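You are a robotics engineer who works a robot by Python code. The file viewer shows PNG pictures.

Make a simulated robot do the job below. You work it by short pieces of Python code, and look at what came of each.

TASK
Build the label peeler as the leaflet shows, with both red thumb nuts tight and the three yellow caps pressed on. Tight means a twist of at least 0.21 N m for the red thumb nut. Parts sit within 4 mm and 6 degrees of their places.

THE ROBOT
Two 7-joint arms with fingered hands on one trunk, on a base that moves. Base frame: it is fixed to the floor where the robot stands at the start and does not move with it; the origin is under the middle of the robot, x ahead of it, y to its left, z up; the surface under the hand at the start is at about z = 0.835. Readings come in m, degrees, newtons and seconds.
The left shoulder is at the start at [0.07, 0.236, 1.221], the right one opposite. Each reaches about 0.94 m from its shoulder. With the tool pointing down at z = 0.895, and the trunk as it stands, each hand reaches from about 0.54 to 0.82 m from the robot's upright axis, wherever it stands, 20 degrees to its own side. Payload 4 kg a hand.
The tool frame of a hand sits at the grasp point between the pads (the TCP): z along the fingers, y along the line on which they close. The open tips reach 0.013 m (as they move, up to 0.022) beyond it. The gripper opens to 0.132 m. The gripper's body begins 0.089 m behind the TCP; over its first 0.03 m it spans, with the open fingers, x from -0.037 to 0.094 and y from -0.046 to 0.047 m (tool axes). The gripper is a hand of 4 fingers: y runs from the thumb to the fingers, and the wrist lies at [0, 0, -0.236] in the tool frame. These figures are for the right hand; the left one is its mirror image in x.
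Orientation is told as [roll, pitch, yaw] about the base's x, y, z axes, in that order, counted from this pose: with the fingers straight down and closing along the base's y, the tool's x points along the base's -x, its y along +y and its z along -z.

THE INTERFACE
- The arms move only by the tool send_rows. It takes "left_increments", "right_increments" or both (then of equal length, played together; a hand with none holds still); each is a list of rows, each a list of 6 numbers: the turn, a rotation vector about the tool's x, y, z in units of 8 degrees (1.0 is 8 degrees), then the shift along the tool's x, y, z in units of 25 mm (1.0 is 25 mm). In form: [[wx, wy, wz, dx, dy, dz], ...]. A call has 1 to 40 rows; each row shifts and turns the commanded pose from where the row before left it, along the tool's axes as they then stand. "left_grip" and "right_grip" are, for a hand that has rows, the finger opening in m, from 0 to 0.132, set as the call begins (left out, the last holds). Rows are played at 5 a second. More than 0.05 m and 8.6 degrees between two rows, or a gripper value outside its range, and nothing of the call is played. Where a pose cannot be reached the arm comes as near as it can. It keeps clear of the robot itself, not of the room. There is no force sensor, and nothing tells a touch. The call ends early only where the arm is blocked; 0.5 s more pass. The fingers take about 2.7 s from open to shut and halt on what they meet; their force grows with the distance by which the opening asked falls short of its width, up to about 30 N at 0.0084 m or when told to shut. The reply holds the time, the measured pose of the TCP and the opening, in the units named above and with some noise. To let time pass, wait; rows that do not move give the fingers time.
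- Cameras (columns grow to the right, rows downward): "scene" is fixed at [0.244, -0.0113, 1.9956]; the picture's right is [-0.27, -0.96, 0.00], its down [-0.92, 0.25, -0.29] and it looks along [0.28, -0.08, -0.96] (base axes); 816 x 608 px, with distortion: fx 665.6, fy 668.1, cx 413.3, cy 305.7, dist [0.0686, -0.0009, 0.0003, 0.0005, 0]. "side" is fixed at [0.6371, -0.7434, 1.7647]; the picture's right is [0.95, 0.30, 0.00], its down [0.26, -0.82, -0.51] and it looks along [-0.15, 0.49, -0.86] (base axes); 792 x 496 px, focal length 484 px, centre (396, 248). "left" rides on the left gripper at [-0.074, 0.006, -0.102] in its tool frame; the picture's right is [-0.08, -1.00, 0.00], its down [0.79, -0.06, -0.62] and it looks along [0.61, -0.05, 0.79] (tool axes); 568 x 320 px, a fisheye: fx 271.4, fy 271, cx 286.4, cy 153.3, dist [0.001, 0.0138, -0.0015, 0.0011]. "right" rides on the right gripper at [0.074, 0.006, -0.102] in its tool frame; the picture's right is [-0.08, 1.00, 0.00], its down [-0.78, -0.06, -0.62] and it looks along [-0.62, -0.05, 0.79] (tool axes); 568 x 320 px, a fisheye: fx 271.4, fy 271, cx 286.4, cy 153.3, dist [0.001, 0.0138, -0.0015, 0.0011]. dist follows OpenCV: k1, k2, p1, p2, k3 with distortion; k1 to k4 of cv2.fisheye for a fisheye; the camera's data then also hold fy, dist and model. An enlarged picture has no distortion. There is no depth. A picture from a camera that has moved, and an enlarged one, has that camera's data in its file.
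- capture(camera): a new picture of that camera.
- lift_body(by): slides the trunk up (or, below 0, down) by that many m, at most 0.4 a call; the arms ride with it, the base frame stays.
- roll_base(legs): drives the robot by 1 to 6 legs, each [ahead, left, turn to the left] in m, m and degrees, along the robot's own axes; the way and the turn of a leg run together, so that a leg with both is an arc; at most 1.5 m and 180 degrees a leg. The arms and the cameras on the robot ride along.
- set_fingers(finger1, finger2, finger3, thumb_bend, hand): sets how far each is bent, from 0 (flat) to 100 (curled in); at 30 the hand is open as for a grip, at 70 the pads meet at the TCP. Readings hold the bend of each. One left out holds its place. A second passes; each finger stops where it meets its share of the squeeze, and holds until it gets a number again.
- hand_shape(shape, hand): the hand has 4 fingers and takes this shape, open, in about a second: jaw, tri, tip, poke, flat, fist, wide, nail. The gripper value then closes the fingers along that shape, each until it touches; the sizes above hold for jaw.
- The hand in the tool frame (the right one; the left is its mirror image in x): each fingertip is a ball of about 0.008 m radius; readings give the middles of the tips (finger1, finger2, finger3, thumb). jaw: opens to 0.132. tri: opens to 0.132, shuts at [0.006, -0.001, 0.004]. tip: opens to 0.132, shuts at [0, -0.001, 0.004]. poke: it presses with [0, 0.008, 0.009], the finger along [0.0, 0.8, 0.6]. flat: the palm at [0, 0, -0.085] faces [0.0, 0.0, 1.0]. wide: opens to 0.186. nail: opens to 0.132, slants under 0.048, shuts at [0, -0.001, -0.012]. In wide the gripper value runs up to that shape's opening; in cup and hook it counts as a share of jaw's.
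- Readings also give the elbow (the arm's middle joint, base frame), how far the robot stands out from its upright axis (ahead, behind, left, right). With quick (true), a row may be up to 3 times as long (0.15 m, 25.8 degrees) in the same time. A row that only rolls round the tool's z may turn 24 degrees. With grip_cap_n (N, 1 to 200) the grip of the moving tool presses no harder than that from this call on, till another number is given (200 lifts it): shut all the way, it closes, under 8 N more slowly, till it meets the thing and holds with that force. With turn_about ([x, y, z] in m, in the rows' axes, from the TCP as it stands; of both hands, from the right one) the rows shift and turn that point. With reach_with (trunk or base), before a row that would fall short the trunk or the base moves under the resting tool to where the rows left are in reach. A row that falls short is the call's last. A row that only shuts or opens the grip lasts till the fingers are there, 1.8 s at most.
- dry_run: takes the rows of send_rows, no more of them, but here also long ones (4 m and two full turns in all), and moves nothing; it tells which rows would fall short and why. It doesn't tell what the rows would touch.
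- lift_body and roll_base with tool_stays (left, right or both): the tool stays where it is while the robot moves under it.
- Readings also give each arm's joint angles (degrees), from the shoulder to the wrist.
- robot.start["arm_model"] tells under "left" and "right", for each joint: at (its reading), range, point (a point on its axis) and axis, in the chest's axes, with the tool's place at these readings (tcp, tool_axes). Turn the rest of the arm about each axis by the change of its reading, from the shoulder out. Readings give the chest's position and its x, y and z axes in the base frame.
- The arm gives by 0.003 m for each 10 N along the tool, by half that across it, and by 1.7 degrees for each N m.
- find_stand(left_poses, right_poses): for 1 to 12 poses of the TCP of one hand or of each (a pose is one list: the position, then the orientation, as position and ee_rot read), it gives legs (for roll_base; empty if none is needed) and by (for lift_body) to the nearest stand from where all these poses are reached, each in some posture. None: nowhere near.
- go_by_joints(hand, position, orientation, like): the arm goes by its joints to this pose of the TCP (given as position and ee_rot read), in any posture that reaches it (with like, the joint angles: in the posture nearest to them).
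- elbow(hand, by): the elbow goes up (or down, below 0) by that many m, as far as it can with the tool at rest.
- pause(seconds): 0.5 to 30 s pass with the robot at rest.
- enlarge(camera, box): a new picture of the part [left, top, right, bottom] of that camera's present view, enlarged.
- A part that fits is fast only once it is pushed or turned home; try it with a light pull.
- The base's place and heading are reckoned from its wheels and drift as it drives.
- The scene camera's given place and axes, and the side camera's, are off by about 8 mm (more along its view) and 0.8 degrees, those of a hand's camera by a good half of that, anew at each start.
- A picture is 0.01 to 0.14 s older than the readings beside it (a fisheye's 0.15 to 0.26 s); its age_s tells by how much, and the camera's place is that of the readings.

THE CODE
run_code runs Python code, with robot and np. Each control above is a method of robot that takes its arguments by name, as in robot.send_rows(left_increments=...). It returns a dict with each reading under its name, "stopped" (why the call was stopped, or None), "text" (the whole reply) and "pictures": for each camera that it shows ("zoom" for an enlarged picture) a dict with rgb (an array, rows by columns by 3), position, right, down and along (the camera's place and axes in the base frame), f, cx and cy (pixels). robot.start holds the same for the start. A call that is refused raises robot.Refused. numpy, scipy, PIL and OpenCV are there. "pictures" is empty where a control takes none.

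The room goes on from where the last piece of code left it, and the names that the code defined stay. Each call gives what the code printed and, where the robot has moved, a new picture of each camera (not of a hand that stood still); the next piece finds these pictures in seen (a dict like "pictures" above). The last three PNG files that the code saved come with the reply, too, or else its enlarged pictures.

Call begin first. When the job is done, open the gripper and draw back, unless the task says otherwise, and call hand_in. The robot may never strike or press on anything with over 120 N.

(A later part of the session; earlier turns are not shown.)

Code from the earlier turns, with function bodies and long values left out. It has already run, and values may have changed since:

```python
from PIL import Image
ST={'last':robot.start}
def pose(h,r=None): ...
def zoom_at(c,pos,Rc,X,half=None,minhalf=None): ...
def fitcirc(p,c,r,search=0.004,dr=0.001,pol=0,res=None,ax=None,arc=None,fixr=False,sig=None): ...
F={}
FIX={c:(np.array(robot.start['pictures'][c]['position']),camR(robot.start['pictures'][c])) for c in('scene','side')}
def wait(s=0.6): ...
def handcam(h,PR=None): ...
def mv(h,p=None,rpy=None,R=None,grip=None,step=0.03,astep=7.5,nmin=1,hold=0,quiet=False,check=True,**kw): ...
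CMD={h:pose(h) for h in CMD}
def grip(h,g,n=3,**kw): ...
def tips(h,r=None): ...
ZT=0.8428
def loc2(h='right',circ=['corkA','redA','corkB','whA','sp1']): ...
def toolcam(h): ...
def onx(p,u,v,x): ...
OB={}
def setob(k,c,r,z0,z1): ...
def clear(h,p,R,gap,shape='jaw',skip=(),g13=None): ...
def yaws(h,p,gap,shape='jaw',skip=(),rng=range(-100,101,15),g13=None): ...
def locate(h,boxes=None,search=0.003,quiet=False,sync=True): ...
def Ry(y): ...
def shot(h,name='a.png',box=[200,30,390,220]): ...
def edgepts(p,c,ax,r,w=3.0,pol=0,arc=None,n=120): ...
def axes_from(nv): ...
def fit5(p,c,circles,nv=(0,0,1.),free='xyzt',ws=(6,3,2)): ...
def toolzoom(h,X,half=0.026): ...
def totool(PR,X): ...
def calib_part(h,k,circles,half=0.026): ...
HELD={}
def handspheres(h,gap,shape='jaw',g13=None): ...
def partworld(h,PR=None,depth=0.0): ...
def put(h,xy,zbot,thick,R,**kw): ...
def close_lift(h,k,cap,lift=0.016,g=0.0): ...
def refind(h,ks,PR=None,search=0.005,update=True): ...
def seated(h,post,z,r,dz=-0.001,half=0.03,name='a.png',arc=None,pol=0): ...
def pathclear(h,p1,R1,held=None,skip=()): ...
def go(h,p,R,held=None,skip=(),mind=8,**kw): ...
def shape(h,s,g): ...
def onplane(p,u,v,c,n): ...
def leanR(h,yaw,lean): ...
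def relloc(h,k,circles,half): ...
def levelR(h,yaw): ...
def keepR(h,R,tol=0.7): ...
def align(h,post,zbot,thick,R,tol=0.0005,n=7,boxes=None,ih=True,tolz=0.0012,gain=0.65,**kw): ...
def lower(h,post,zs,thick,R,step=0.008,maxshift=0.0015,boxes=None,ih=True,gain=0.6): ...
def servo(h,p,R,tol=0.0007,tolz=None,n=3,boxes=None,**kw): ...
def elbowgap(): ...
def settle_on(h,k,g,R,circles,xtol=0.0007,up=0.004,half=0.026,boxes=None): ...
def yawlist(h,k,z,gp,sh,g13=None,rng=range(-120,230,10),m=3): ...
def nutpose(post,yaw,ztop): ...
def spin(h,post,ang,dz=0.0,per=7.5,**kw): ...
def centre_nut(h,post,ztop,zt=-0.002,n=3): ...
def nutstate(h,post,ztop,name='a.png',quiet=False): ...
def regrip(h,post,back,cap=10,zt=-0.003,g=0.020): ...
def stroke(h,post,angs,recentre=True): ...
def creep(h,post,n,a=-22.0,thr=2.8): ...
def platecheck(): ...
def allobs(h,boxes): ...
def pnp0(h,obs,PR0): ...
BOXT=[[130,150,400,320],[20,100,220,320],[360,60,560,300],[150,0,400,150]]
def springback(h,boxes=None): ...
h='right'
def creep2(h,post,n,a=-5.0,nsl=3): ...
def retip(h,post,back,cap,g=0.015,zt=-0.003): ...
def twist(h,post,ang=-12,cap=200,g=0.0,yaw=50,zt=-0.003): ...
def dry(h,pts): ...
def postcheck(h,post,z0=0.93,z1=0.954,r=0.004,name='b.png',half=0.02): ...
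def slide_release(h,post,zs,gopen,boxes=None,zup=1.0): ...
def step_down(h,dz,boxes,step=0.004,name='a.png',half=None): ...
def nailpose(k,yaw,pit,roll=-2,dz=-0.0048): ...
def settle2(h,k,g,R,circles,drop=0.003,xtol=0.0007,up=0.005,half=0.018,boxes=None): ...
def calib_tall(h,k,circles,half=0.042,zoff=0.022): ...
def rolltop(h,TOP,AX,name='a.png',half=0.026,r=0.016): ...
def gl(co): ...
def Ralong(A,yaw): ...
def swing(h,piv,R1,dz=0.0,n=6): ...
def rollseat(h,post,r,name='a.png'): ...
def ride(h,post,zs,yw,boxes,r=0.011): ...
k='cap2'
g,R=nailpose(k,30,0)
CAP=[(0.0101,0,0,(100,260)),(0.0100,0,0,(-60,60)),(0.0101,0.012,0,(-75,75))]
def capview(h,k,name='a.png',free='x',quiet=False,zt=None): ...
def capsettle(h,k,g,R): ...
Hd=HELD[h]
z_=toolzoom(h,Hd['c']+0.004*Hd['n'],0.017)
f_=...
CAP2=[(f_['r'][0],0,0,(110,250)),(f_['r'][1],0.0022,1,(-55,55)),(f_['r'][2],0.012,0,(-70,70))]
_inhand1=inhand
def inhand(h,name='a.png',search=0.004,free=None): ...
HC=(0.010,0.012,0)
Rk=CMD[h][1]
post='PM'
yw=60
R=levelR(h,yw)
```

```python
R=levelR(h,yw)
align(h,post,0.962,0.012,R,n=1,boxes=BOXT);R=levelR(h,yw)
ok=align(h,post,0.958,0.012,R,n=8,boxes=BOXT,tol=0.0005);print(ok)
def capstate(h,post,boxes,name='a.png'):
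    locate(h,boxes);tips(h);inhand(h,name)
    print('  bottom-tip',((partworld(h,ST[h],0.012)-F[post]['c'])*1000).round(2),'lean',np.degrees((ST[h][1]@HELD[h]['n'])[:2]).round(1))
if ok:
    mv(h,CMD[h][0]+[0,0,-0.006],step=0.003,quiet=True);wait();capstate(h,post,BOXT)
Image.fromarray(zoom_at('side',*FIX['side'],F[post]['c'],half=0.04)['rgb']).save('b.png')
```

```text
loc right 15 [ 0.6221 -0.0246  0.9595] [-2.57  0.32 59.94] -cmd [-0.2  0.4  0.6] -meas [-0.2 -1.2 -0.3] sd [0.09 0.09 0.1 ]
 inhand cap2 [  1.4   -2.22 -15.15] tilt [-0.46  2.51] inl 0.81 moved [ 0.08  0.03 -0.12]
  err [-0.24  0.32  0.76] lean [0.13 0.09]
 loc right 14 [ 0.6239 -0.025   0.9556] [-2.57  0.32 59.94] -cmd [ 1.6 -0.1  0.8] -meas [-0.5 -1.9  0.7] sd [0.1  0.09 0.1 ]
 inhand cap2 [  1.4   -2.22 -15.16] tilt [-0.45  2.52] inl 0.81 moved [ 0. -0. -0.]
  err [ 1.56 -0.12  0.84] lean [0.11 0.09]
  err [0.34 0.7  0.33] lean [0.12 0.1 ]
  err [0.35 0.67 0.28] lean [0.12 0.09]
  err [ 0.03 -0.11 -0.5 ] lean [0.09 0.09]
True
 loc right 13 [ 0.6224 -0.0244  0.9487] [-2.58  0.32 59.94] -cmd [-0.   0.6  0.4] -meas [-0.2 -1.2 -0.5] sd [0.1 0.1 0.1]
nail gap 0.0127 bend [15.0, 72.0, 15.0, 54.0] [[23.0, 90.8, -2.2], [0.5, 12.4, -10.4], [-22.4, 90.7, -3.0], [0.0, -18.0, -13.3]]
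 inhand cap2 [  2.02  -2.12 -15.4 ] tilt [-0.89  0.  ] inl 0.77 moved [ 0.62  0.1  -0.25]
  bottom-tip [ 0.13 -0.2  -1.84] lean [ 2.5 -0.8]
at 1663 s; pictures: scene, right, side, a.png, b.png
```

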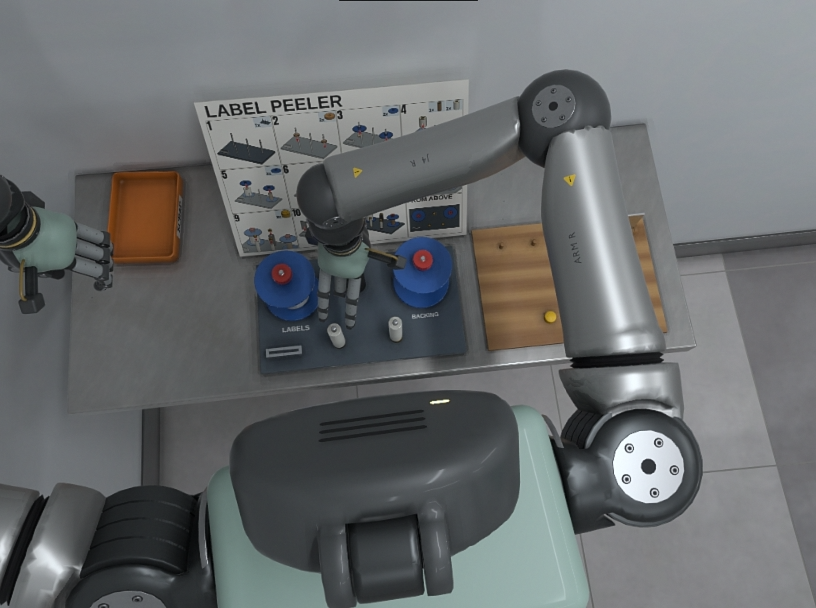

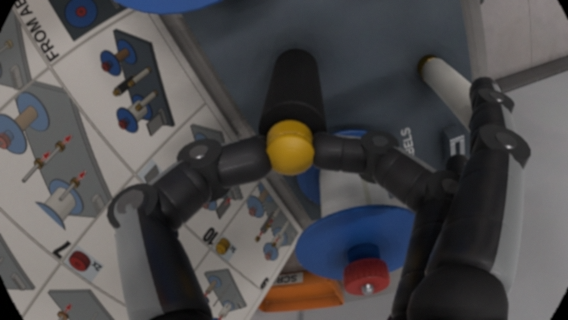

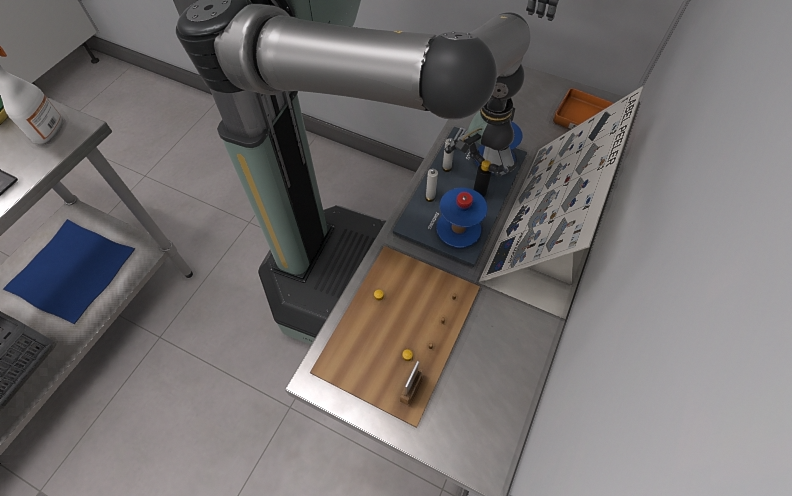

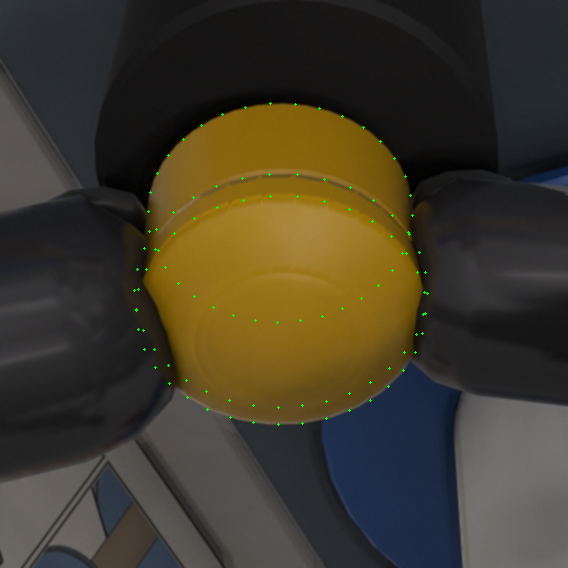

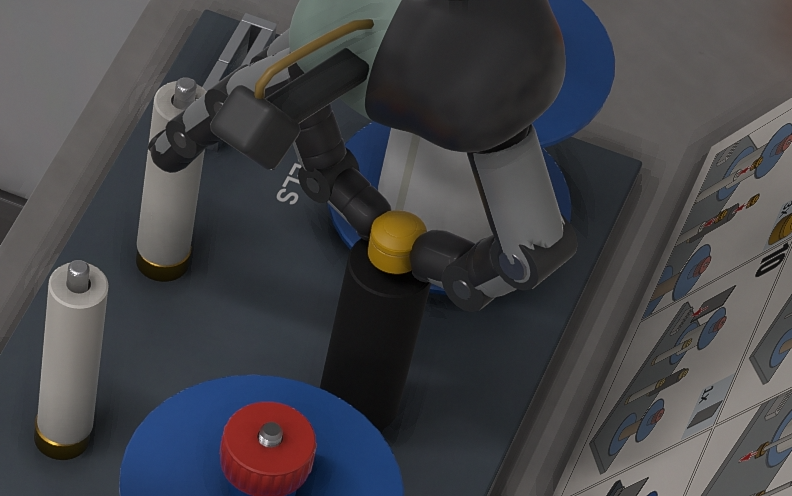

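```python
mv(h,CMD[h][0]+[0,0,-0.0035],step=0.002,quiet=True);wait();capstate(h,post,BOXT)
```

```text
loc right 13 [ 0.6223 -0.0245  0.9457] [-2.57  0.31 59.96] -cmd [-0.  -0.   0.5] -meas [-0.8 -0.8 -0.3] sd [0.09 0.09 0.1 ]
nail gap 0.0125 bend [26.0, 72.0, 25.0, 54.0] [[23.2, 78.6, 2.9], [0.5, 12.4, -10.4], [-22.6, 79.7, 2.9], [0.0, -18.0, -13.3]]
 inhand cap2 [  2.05  -2.16 -15.32] tilt [-1.01 -0.18] inl 0.77 moved [ 0.03 -0.04  0.08]
  bottom-tip [ 0.14 -0.25 -4.92] lean [ 2.7 -0.8]
at 1665 s; pictures: scene, right, side, a.png
```

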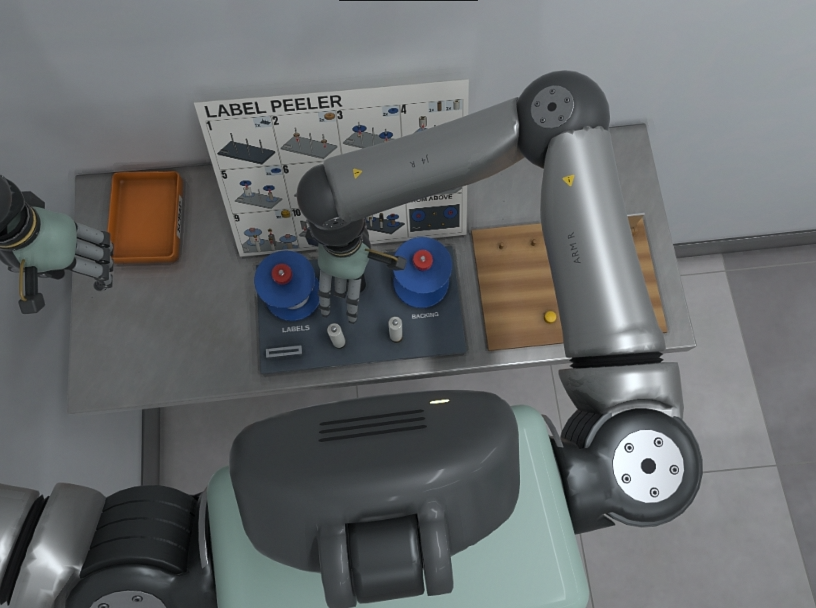

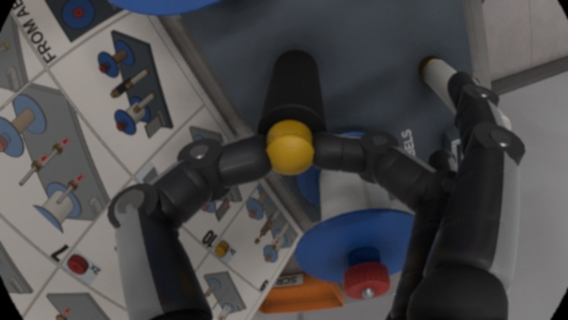

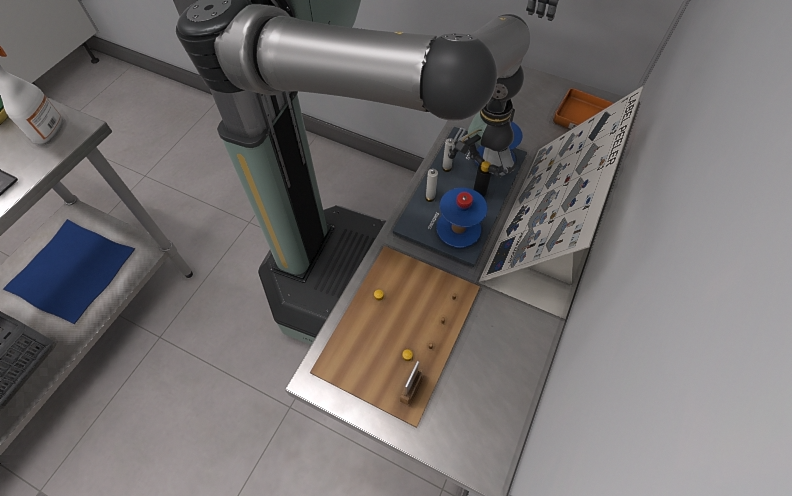

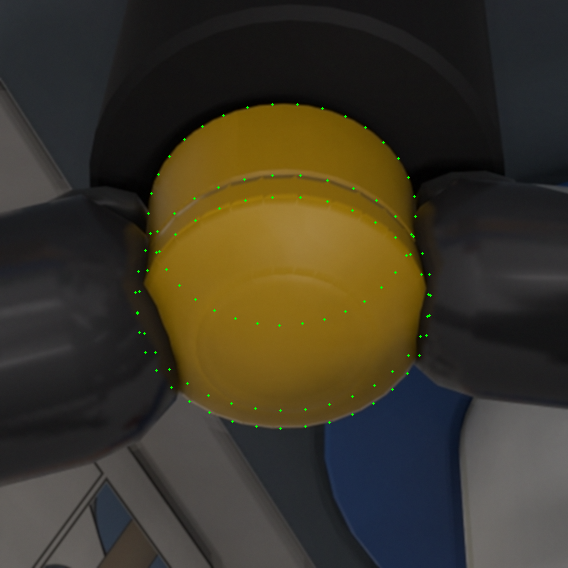

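```python
mv(h,CMD[h][0]+[0,0,-0.003],step=0.002,quiet=True);wait();capstate(h,post,BOXT,'b.png')
grip(h,0.028,1);wait(1.0);capstate(h,post,BOXT,'c.png')
c_w=partworld(h,ST[h]);mv(h,CMD[h][0]+[0,0,0.03],R=Ry(yw),step=0.008,quiet=True);wait();locate(h,BOXT)
def capseat(h,post,boxes,name='a.png',zs=0.959,loc=True):
    if loc: locate(h,boxes,quiet=True)
    PR=ST[h];HELD[h]=dict(k='cap'+post,circles=CAP2,c=totool(PR,[*F[post]['c'][:2],zs]),n=PR[1].T@[0,0,-1.],half=0.017,zoff=0.004,cap=True)
    f_=inhand(h,name,free='xz');o=handcam(h,PR)[0];dd=partworld(h,PR)-o;c0=np.array([*F[post]['c'][:2],zs]);t_=((c0-o)[:2]@dd[:2])/(dd[:2]@dd[:2]);X=o+t_*dd
    print('  cap',post,'bottom z by size %.4f, on the axis %.4f'%(partworld(h,PR)[2]-0.012,X[2]-0.012),'side',((X-c0)[:2]*1000).round(2));return X[2]-0.012
capseat(h,post,BOXT,zs=c_w[2],loc=False)
```

```text
loc right 13 [ 0.6222 -0.0249  0.943 ] [-2.54  0.29 59.98] -cmd [-0.1 -0.4  0.3] -meas [-0.1 -0.8 -0.2] sd [0.09 0.09 0.1 ]
nail gap 0.0126 bend [26.0, 72.0, 26.0, 54.0] [[22.8, 77.6, 3.6], [0.5, 12.4, -10.4], [-23.1, 78.5, 3.3], [0.0, -18.0, -13.3]]
 inhand cap2 [  2.09  -2.   -15.55] tilt [-3.13 -0.2 ] inl 0.78 moved [ 0.05  0.16 -0.23]
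  bottom-tip [ 0.14 -0.25 -7.35] lean [3.8 1.1]
 loc right 12 [ 0.6226 -0.025   0.9425] [-2.54  0.32 59.96] -cmd [ 0.4 -0.1 -0.5] -meas [ 0.  -0.2 -0.6] sd [0.1  0.12 0.17]
nail gap 0.0293 bend [0.0, 67.0, 1.0, 50.0] [[22.9, 103.4, -12.0], [0.0, 21.8, -10.1], [-22.6, 102.1, -12.5], [0.1, -23.8, -12.0]]
 inhand cap2 [  1.91  -2.09 -15.74] tilt [-0.38  2.83] inl 0.85 moved [-0.19 -0.09 -0.2 ]
  bottom-tip [-0.13 -0.46 -7.67] lean [-0.2  0.2]
 loc right 16 [ 0.6215 -0.0234  0.9733] [ 0.25 -0.17 60.03] -cmd [-1.2  1.6  0.7] -meas [ 0.7 -0.5 -0.2] sd [0.09 0.09 0.1 ]
 inhand capPM [ 2.6  -3.28 15.05] tilt [ 0.17 -0.25] inl 0.81 moved [ 0.38 -0.15  0.19]
  cap PM bottom z by size 0.9462, on the axis 0.9456 side [ 0.15 -0.1 ]
at 1671 s; pictures: scene, right, side, b.png, c.png, a.png
```

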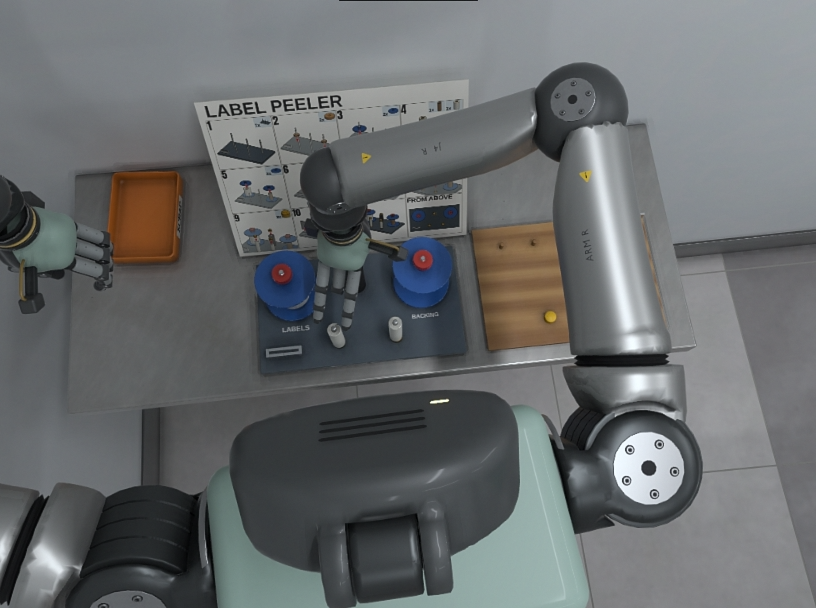

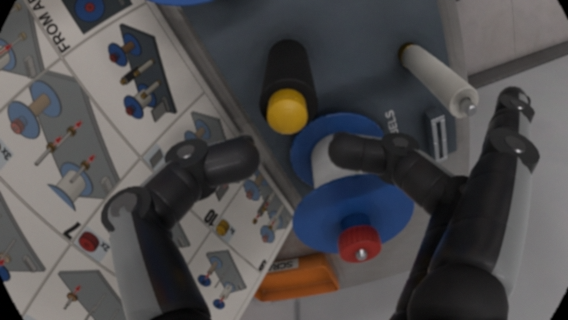

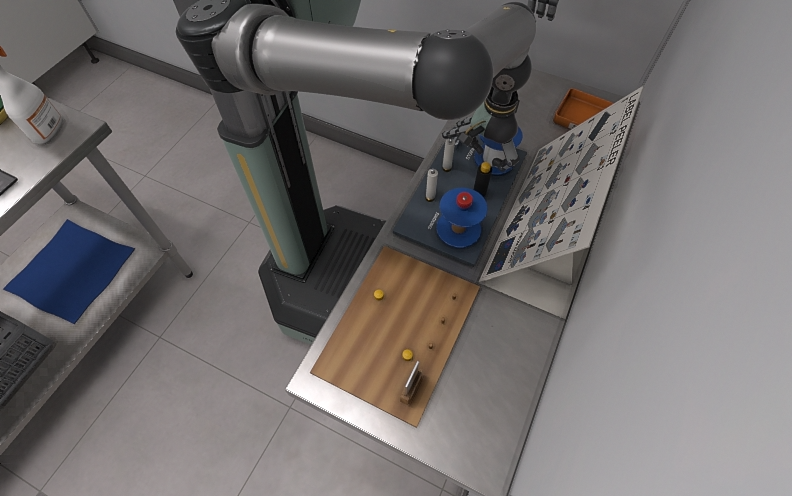

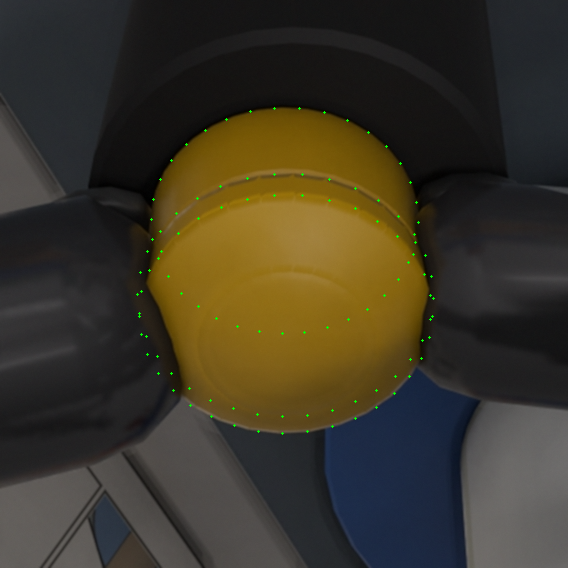

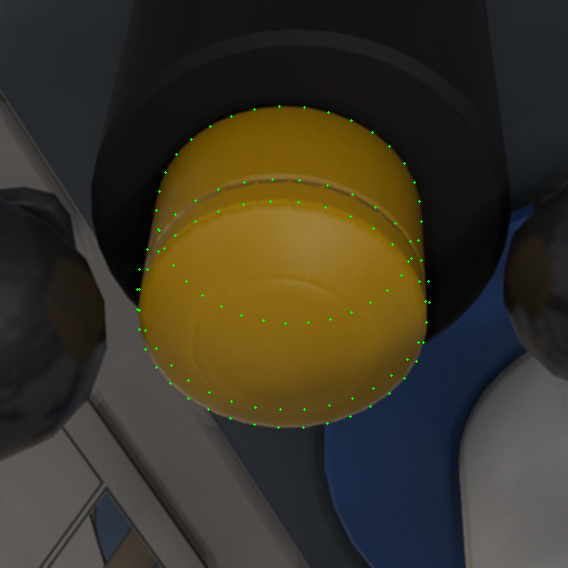

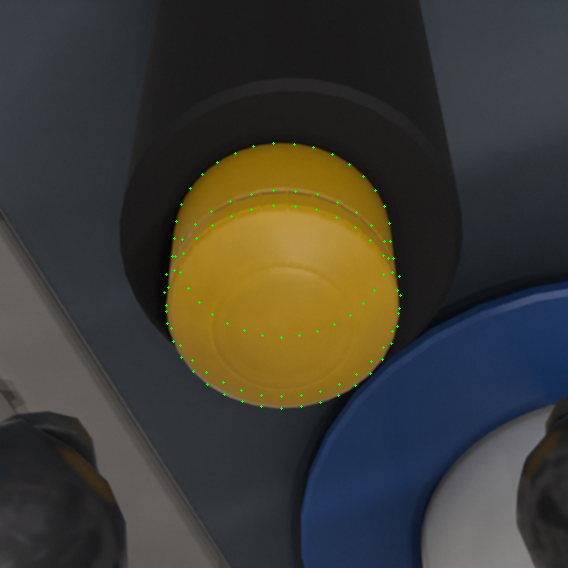

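```python
setob('capPM',F['PM']['c'],0.010,0.94,0.961)
CAP=[(0.0100,0,0,(100,260)),(0.01017,0,0,(-60,60)),(0.00995,0.012,0,(-75,75))]
k='cap1';g,R=nailpose(k,40,0)
go(h,CMD[h][0]+[0,0,0.045],CMD[h][1])
go(h,np.array([0.54,-0.28,1.02]),R)
go(h,np.array([0.49,-0.335,0.93]),R,step=0.02)
go(h,g+[0,0,0.025],R,step=0.015,skip=[k])
e=capview(h,k)['c']*[1,1,0];CMD[h]=(CMD[h][0]-0*e,CMD[h][1]);print(e)
capsettle(h,k,g,R);HELD[h]['circles']=CAP2;inhand(h,'c.png')
```

```text
go right [0.6218, -0.0241, 1.0181] [0.3, -0.2, 60.1] gap 0.0293 q [107, 10, -108, 105, -71, 12, 30] elb [0.5535, -0.2895, 1.4112] clear (np.float64(17.3), 'capPM')
go right [0.5403, -0.281, 1.0182] [1.9, 0.0, 39.7] gap 0.0293 q [114, 57, -117, 132, -76, 7, 28] elb [0.3996, -0.5246, 1.3946] clear (np.float64(41.2), 'PR')
go right [0.4908, -0.3341, 0.9316] [1.9, 0.1, 40.4] gap 0.0293 q [105, 69, -126, 133, -70, -9, 16] elb [0.3462, -0.5576, 1.3464] clear (np.float64(76.2), 'cap1')
go right [0.4768, -0.343, 0.8622] [1.9, 0.1, 39.8] gap 0.0293 q [89, 70, -122, 127, -63, -17, 8] elb [0.3414, -0.559, 1.3054] clear (np.float64(75.9), 'cap3')
cap1 [-0.52 -0.19  7.4 ] r [10.   10.17  9.95] inl 0.92 z 0.8622
[-0.0005 -0.0002  0.    ]
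cap1 [  0.18   0.99 -11.02] r [10.   10.17  9.95] inl 0.85 z 0.8444
cap1 [ -0.36  -0.2  -10.46] r [10.   10.17  9.95] inl 0.83 z 0.8439
cap1 [ -0.37  -0.07 -14.56] r [10.   10.17  9.95] inl 0.80 z 0.8407
cap1 [ -0.7   -0.09 -14.11] r [10.08 10.21  9.99] inl 0.87 z 0.8407
nail gap 0.0292 bend [0.0, 67.0, 1.0, 50.0] [[22.9, 103.4, -12.0], [0.0, 21.8, -10.1], [-23.0, 103.4, -11.9], [0.2, -23.6, -12.7]]
 inhand cap1 [ -0.24  -0.06 -14.73] tilt [-0.02 -1.99] inl 0.85 moved [ 0.46  0.03 -0.62]
at 1683 s; pictures: scene, right, side, a.png, c.png
```

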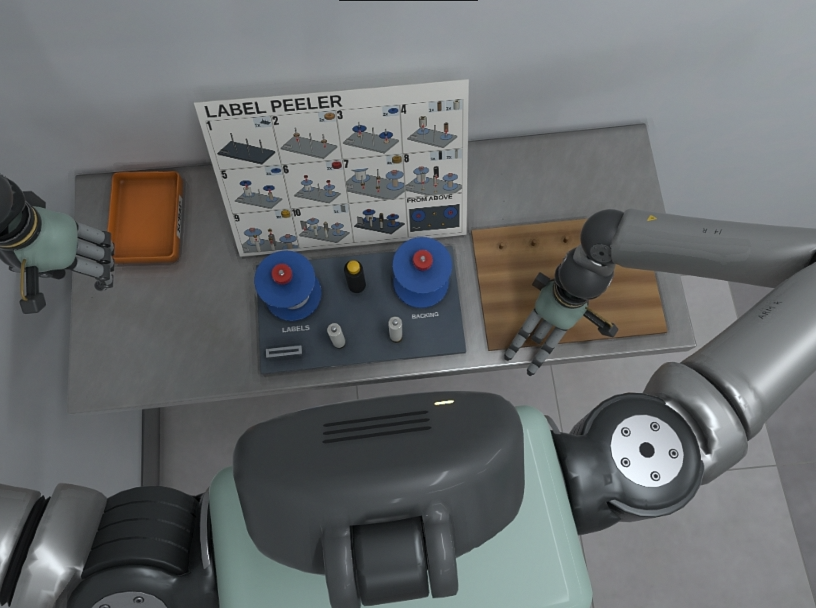

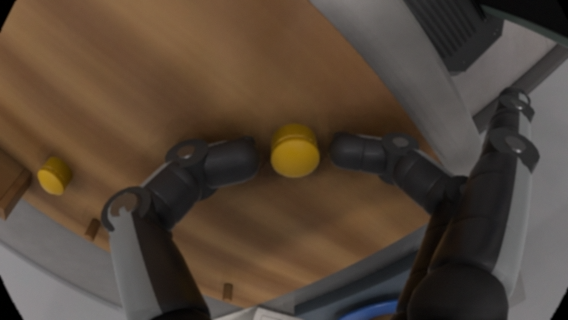

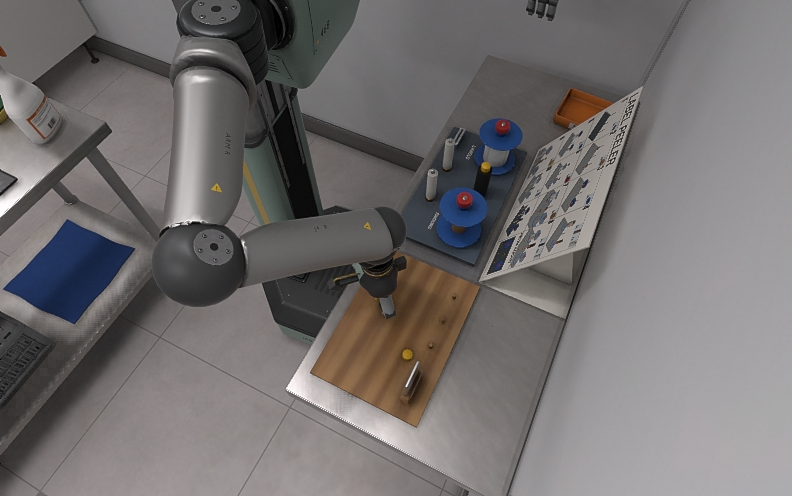

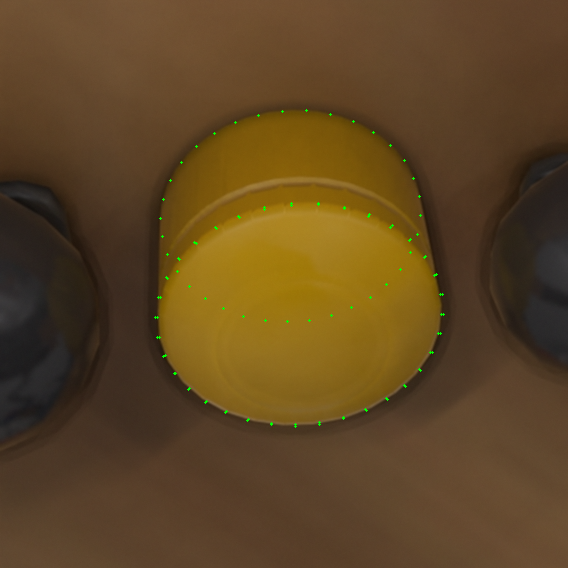

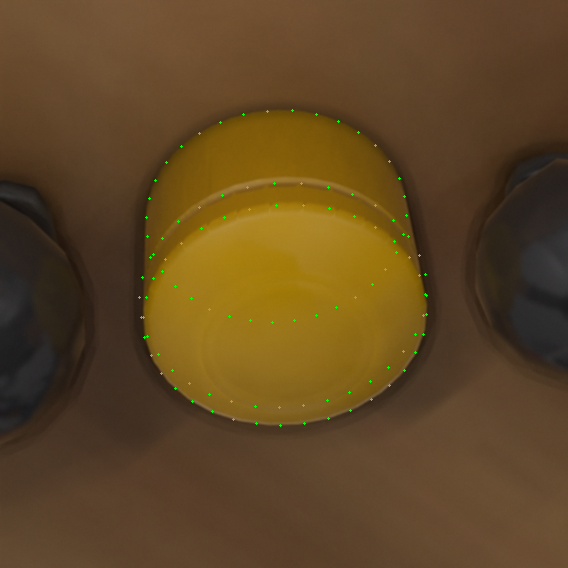

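```python
f=close_lift(h,k,6,lift=0.024,g=0.0)
assert f['inl']>0.6 and f['c'][2]<-0.013 and 0.012<ST['last'][h+'_finger_gap']<0.018
del OB[k];Rk=CMD[h][1]
go(h,np.array([0.49,-0.335,0.92]),Rk,held=HC,step=0.015)
go(h,np.array([0.54,-0.28,1.02]),Ry(35),held=HC,step=0.02)
post='P1';yw=30;R=levelR(h,yw)
go(h,put(h,F[post]['c'][:2],1.02,0.012,R),R,held=HC,step=0.025)
go(h,put(h,F[post]['c'][:2],0.985,0.012,R),R,held=HC,step=0.015,skip=[post,'whA'])
align(h,post,0.974,0.012,R,n=1,boxes=BOXT);postcheck(h,post,z0=0.947)
R=levelR(h,yw);align(h,post,0.962,0.012,R,n=1,boxes=BOXT);R=levelR(h,yw)
ok=align(h,post,0.958,0.012,R,n=8,boxes=BOXT,tol=0.0005);print(ok)
```

```text
nail gap 0.0156 bend [16.0, 72.0, 16.0, 53.0] [[22.8, 86.7, 0.3], [-0.4, 13.5, -11.0], [-22.7, 88.6, -1.4], [0.3, -18.1, -12.9]]
 inhand cap1 [  0.48  -2.34 -15.87] tilt [-0.01  1.26] inl 0.83 moved [ 0.72 -2.28 -1.13]
nail gap 0.015 bend [16.0, 72.0, 26.0, 53.0] [[22.8, 86.7, 0.3], [-0.4, 13.5, -11.0], [-23.3, 77.6, 3.5], [0.3, -18.1, -12.9]]
 inhand cap1 [  0.54  -2.19 -15.73] tilt [0.45 1.5 ] inl 0.75 moved [0.06 0.15 0.14]
go right [0.4876, -0.3356, 0.9215] [2.2, -0.1, 39.7] gap 0.015 q [95, 71, -117, 132, -71, -11, 14] elb [0.339, -0.5661, 1.3269] clear (np.float64(79.0), 'cap3')
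go right [0.5409, -0.2776, 1.0183] [0.1, 0.2, 35.4] gap 0.0145 q [116, 56, -119, 133, -75, 6, 35] elb [0.4035, -0.5191, 1.4028] clear (np.float64(82.0), 'dR2')
go right [0.5324, 0.0323, 1.0173] [-1.4, -0.5, 29.6] gap 0.0128 q [110, 0, -106, 116, -68, 11, 81] elb [0.5513, -0.2281, 1.4334] clear (np.float64(50.6), 'P2')
go right [0.5312, 0.0268, 0.9813] [-1.5, -0.5, 30.0] gap 0.0135 q [107, -1, -110, 115, -65, 6, 80] elb [0.5555, -0.2255, 1.4134] clear (np.float64(68.1), 'capPM')
 loc right 22 [0.5297 0.0305 0.971 ] [-1.57 -0.56 30.14] -cmd [-0.7 -0.1  0.8] -meas [-0.2 -1.4  1.2] sd [0.09 0.17 0.26]
 inhand cap1 [  0.22  -2.26 -15.25] tilt [0.23 1.92] inl 0.70 moved [-0.31 -0.07  0.48]
  err [-0.39  0.1   0.33] lean [0.11 0.47]
 loc right 21 [0.5297 0.032  0.959 ] [-1.56 -0.56 30.13] -cmd [-0.4  1.6  0.3] -meas [-0.2 -0.3  0.1] sd [0.09 0.16 0.25]
 inhand cap1 [  0.08  -2.18 -15.01] tilt [0.17 1.74] inl 0.69 moved [-0.14  0.07  0.23]
  err [-0.32  1.73  0.02] lean [0.25 0.35]
 loc right 21 [0.5306 0.0295 0.9546] [-1.55 -0.55 30.12] -cmd [ 0.6 -0.7 -0.4] -meas [-0.  -0.3  0.5] sd [0.09 0.16 0.25]
 inhand cap1 [  0.1   -2.18 -15.04] tilt [0.19 1.77] inl 0.68 moved [ 0.02  0.   -0.03]
  err [ 0.59 -0.74 -0.33] lean [0.2  0.37]
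  err [ 0.05  0.27 -0.6 ] lean [0.24 0.36]
True
at 1703 s; pictures: scene, right, side, b.png, a.png
```

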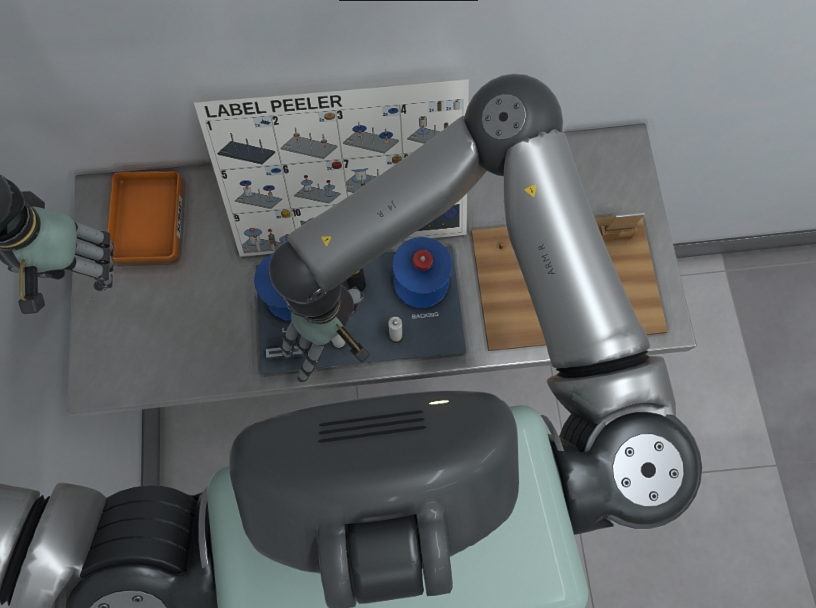

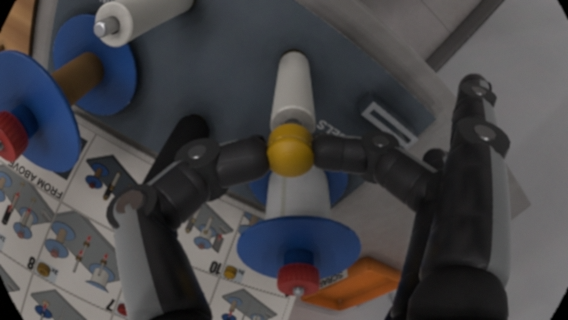

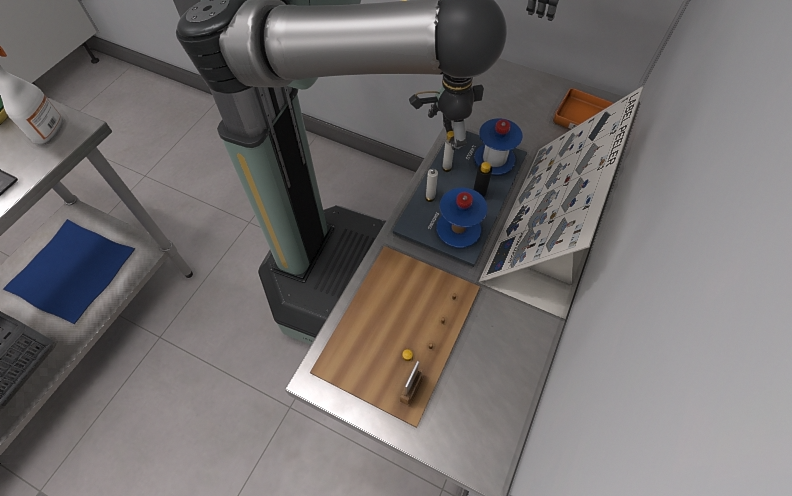

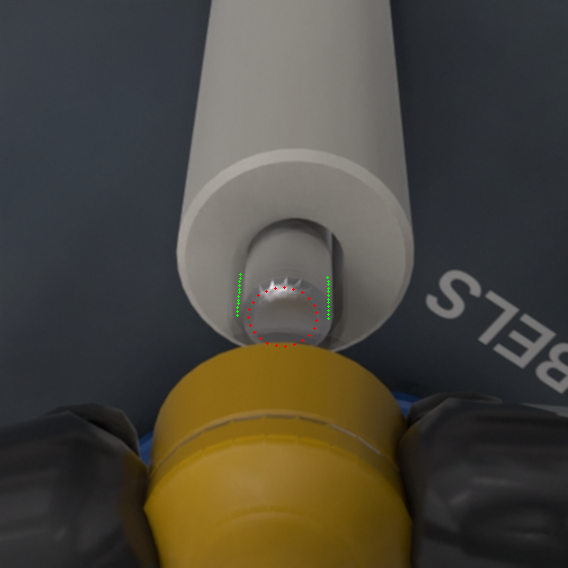

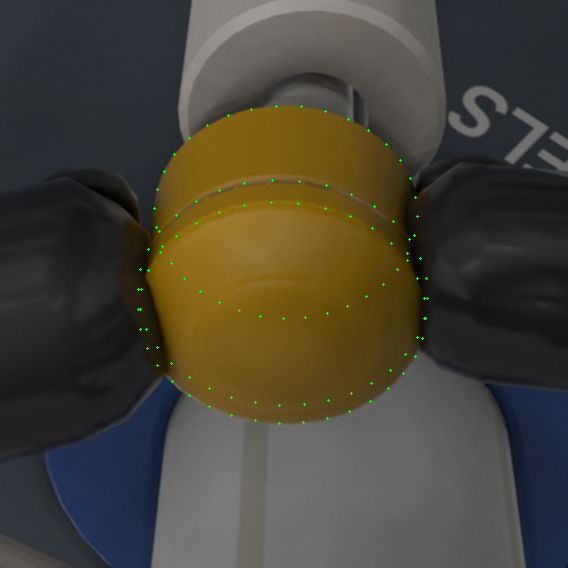

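```python
print(h, post, k)
wait();capstate(h,post,BOXT,'b.png')
e=partworld(h,ST[h],0.012)-F[post]['c']
if np.linalg.norm(e[:2])<0.0007 and 0.002<e[2]<0.005:
    mv(h,CMD[h][0]+[0,0,-0.006],step=0.003,quiet=True);wait();capstate(h,post,BOXT)
else: print('not moved',e)
```

```text
right P1 cap1
 loc right 21 [0.5301 0.0306 0.9543] [-1.58 -0.57 30.12] -cmd [ 0.  0. -0.] -meas [-0.8 -0.7  0.6] sd [0.09 0.16 0.24]
nail gap 0.0136 bend [16.0, 72.0, 26.0, 53.0] [[22.8, 86.7, 0.3], [0.1, 13.0, -10.4], [-23.3, 77.6, 3.5], [0.2, -19.3, -12.7]]
 inhand cap1 [  0.08  -2.18 -15.01] tilt [0.2  1.77] inl 0.69 moved [-0.02  0.    0.03]
  bottom-tip [0.1  0.32 3.25] lean [0.2 0.4]
 loc right 20 [0.5295 0.0304 0.9475] [-1.5  -0.5  30.12] -cmd [-0.6 -0.2 -0.8] -meas [-0.9  0.3 -1. ] sd [0.12 0.21 0.3 ]
nail gap 0.0112 bend [16.0, 72.0, 26.0, 55.0] [[22.8, 86.7, 0.3], [0.6, 11.6, -10.8], [-23.3, 77.6, 3.5], [0.1, -17.5, -14.0]]
 inhand cap1 [  0.23  -1.27 -16.33] tilt [-1.97 -3.67] inl 0.62 moved [ 0.15  0.91 -1.32]
  bottom-tip [-0.13  0.14 -2.16] lean [ 4.7 -3.2]
at 1705 s; pictures: scene, right, side, b.png, a.png
```

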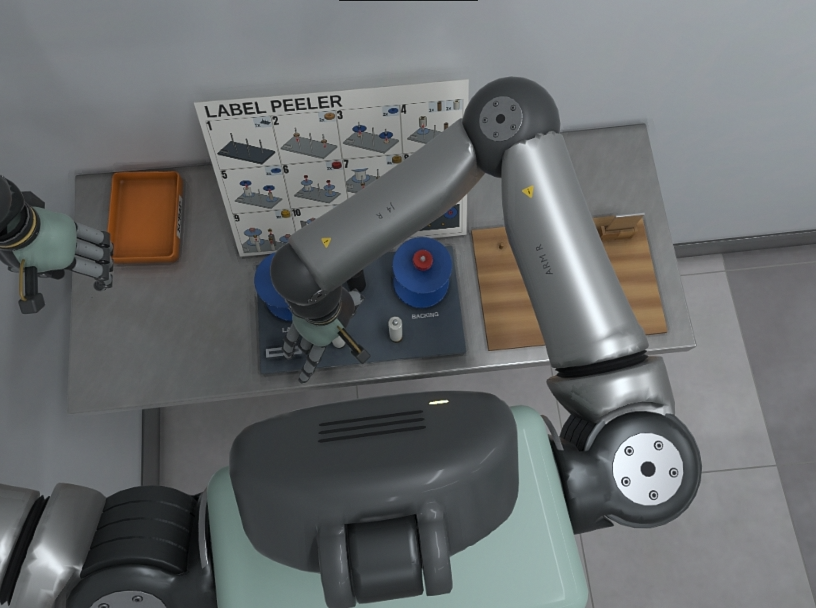

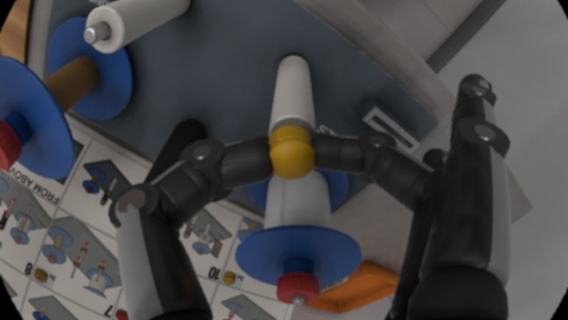

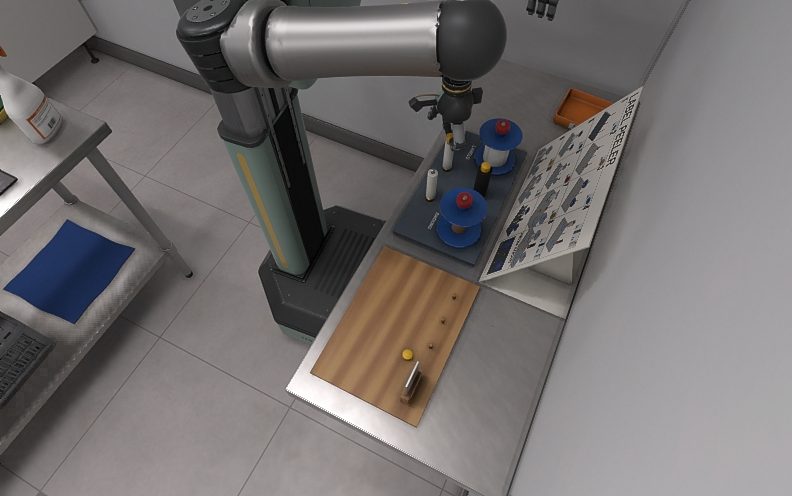

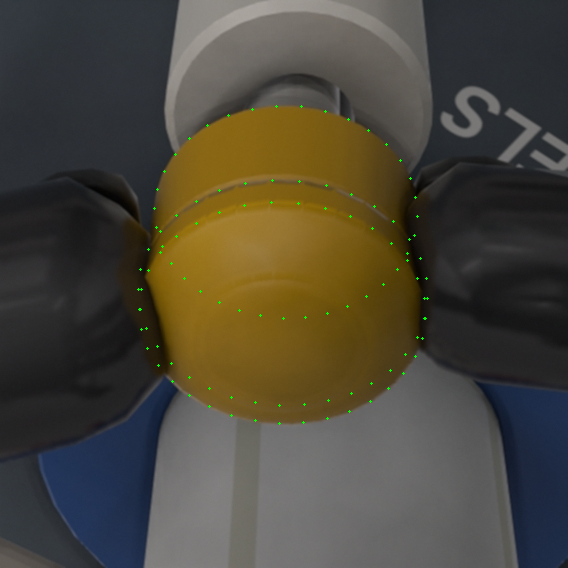

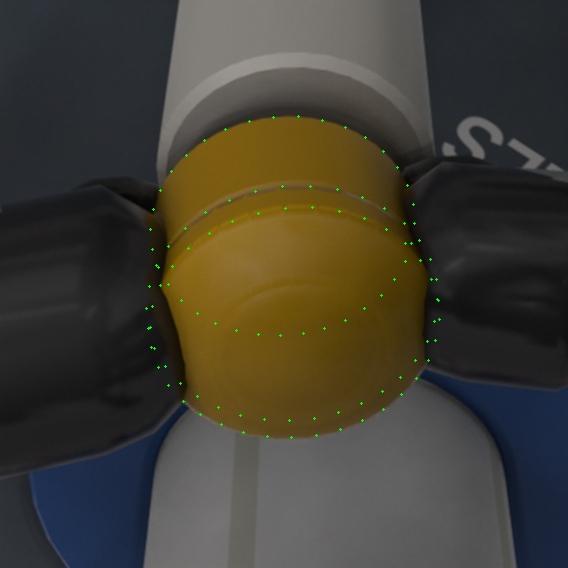

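```python
mv(h,CMD[h][0]+[0.0006,-0.0004,-0.0035],step=0.002,quiet=True);wait();capstate(h,post,BOXT)
```

```text
loc right 19 [0.53   0.0299 0.9445] [-1.56 -0.54 30.11] -cmd [-0.1 -0.1  0.5] -meas [ 0.3 -0.5  0.5] sd [0.15 0.23 0.3 ]
nail gap 0.0108 bend [16.0, 72.0, 26.0, 55.0] [[22.8, 86.7, 0.3], [0.6, 11.6, -10.8], [-23.3, 77.6, 3.5], [-0.6, -15.4, -14.4]]
 inhand cap1 [  0.32  -1.02 -16.49] tilt [-2.99 -2.78] inl 0.64 moved [ 0.09  0.25 -0.16]
  bottom-tip [ 0.27  0.08 -5.01] lean [ 5.2 -2. ]
at 1706 s; pictures: scene, side, a.png
```

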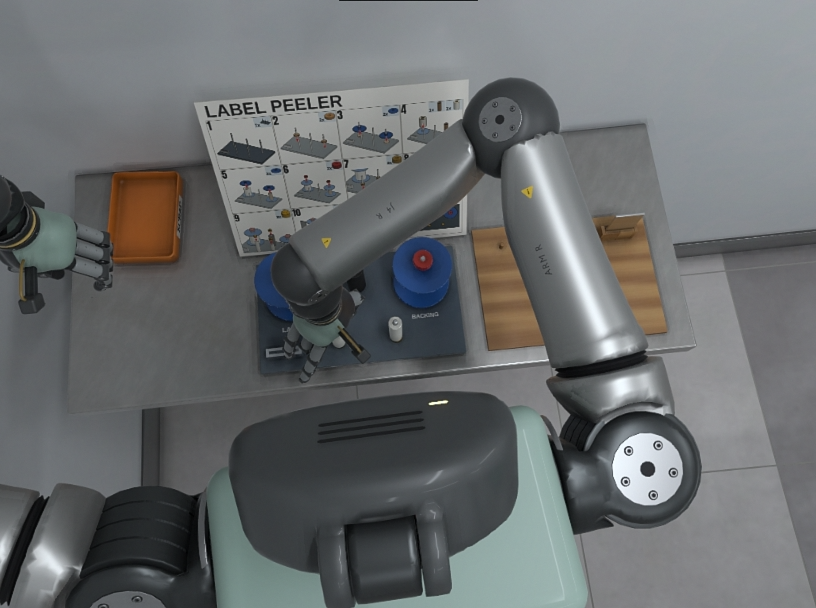

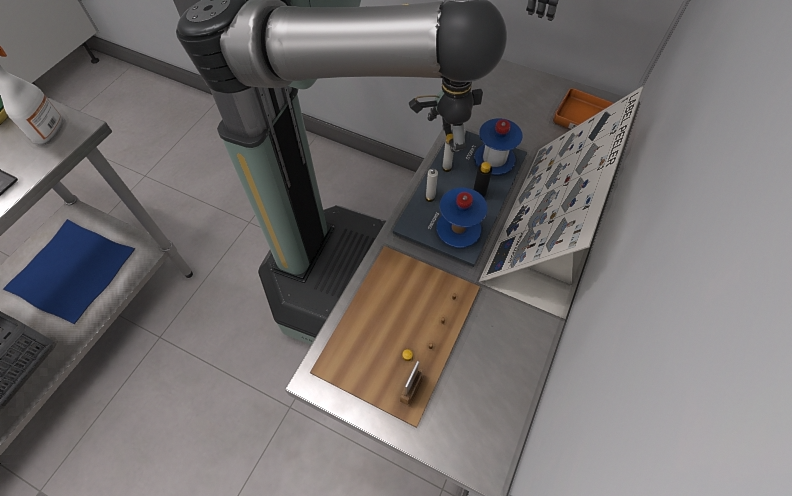

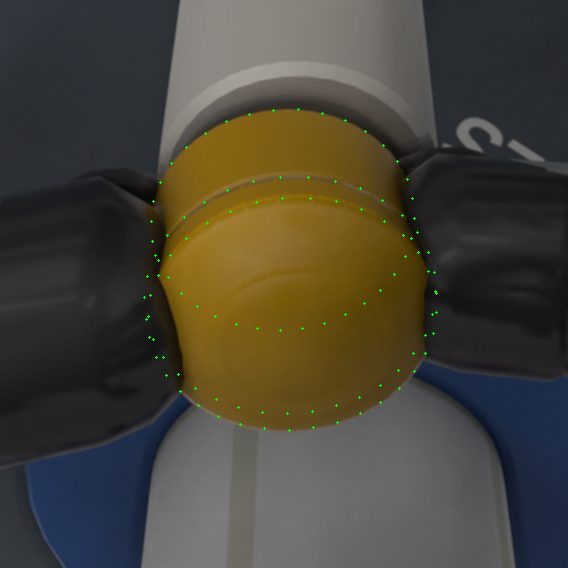

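```python
mv(h,CMD[h][0]+[0.0005,0,-0.003],step=0.002,quiet=True);wait();capstate(h,post,BOXT,'b.png')
grip(h,0.028,1);wait(1.0);capstate(h,post,BOXT,'c.png')
c_w=partworld(h,ST[h]);mv(h,CMD[h][0]+[0,0,0.03],R=Ry(yw),step=0.008,quiet=True);wait();locate(h,BOXT)
capseat(h,post,BOXT,zs=c_w[2],loc=False);setob('cap'+post,F[post]['c'],0.010,0.94,0.962)
for i_,xy_ in enumerate([F['whA']['c'],F['blk']['c'],F['whB']['c']]): setob('peg%d'%i_,xy_,0.004,0.83,0.858)
k='cap3';res=[]
for yaw_ in range(-100,200,5):
    for pit in(-8,-4,0,4,8):
        p,R=nailpose(k,yaw_,pit)
        c=min(clear(h,p+[0,0,dz],R,0.028,'nail',[k]) for dz in(0,0.02,0.05,0.09))
        res.append((float(c[0]),yaw_,pit,c[1]))
for pit in(0,4,8,-4,-8): print(pit,sorted([r for r in res if r[2]==pit],reverse=True)[:6])
```

```text
loc right 19 [0.5304 0.0296 0.9424] [-1.54 -0.56 30.18] -cmd [-0.1 -0.4  0.8] -meas [-0.7  0.5  0.3] sd [0.15 0.23 0.29]
nail gap 0.0107 bend [16.0, 72.0, 26.0, 55.0] [[22.8, 86.7, 0.3], [0.6, 11.6, -10.8], [-23.3, 77.6, 3.5], [-0.6, -15.4, -14.4]]
 inhand cap1 [  0.38  -1.02 -16.51] tilt [-3.58 -1.06] inl 0.63 moved [ 0.06  0.01 -0.02]
  bottom-tip [ 0.52  0.06 -7.17] lean [ 4.9 -0.2]
 loc right 19 [0.5308 0.0287 0.9419] [-1.56 -0.55 30.11] -cmd [ 0.4 -0.8 -0.5] -meas [ 0.2 -0.3  0.5] sd [0.15 0.23 0.29]
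nail gap 0.0282 bend [1.0, 66.0, 1.0, 50.0] [[22.8, 103.2, -11.6], [0.0, 22.1, -11.4], [-22.7, 101.3, -12.4], [-0.2, -24.0, -12.8]]
 inhand cap1 [ -0.09   0.19 -14.96] tilt [-3.71 -3.04] inl 0.46 moved [-0.47  1.21  1.55]
  bottom-tip [ 1.03  0.15 -9.18] lean [ 6.  -1.8]
 loc right 20 [0.5312 0.0292 0.9715] [-0.28  0.16 30.13] -cmd [ 0.3  0.4 -0.4] -meas [-0.6 -1.1  0.3] sd [0.08 0.17 0.26]
 inhand capP1 [ 0.6  -0.12 13.75] tilt [-0.16  0.28] inl 0.76 moved [ 0.02 -0.02 -0.87]
  cap P1 bottom z by size 0.9457, on the axis 0.9457 side [ 0.01 -0.01]
0 [(2.3, -30, 0, 'peel0'), (2.0, 150, 0, 'peg2'), (1.6, -70, 0, 'peg2'), (0.8, -25, 0, 'peel2'), (0.3, -75, 0, 'peel0'), (-0.8, 155, 0, 'peel1')]
4 [(5.5, 155, 4, 'peel1'), (2.4, 150, 4, 'peg2'), (1.7, 160, 4, 'hold8'), (-0.8, -70, 4, 'peel0'), (-1.4, 145, 4, 'peg2'), (-1.4, -65, 4, 'peg2')]
8 [(6.7, 155, 8, 'peg2'), (4.4, 90, 8, 'peel0'), (3.4, 160, 8, 'hold9'), (2.9, 150, 8, 'peg2'), (1.9, 95, 8, 'peel7'), (1.2, 85, 8, 'peel0')]
-4 [(4.7, -75, -4, 'peg2'), (4.0, -25, -4, 'peg1'), (3.8, -30, -4, 'peg2'), (3.0, -80, -4, 'peel0'), (1.1, -70, -4, 'peg2'), (0.2, -85, -4, 'peel0')]
-8 [(7.7, -80, -8, 'peg2'), (6.6, -85, -8, 'peel0'), (4.4, -30, -8, 'peg2'), (4.1, -75, -8, 'peg2'), (4.1, -90, -8, 'peel0'), (3.5, -25, -8, 'peg1')]
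at 1712 s; pictures: scene, right, side, b.png, c.png, a.png
```

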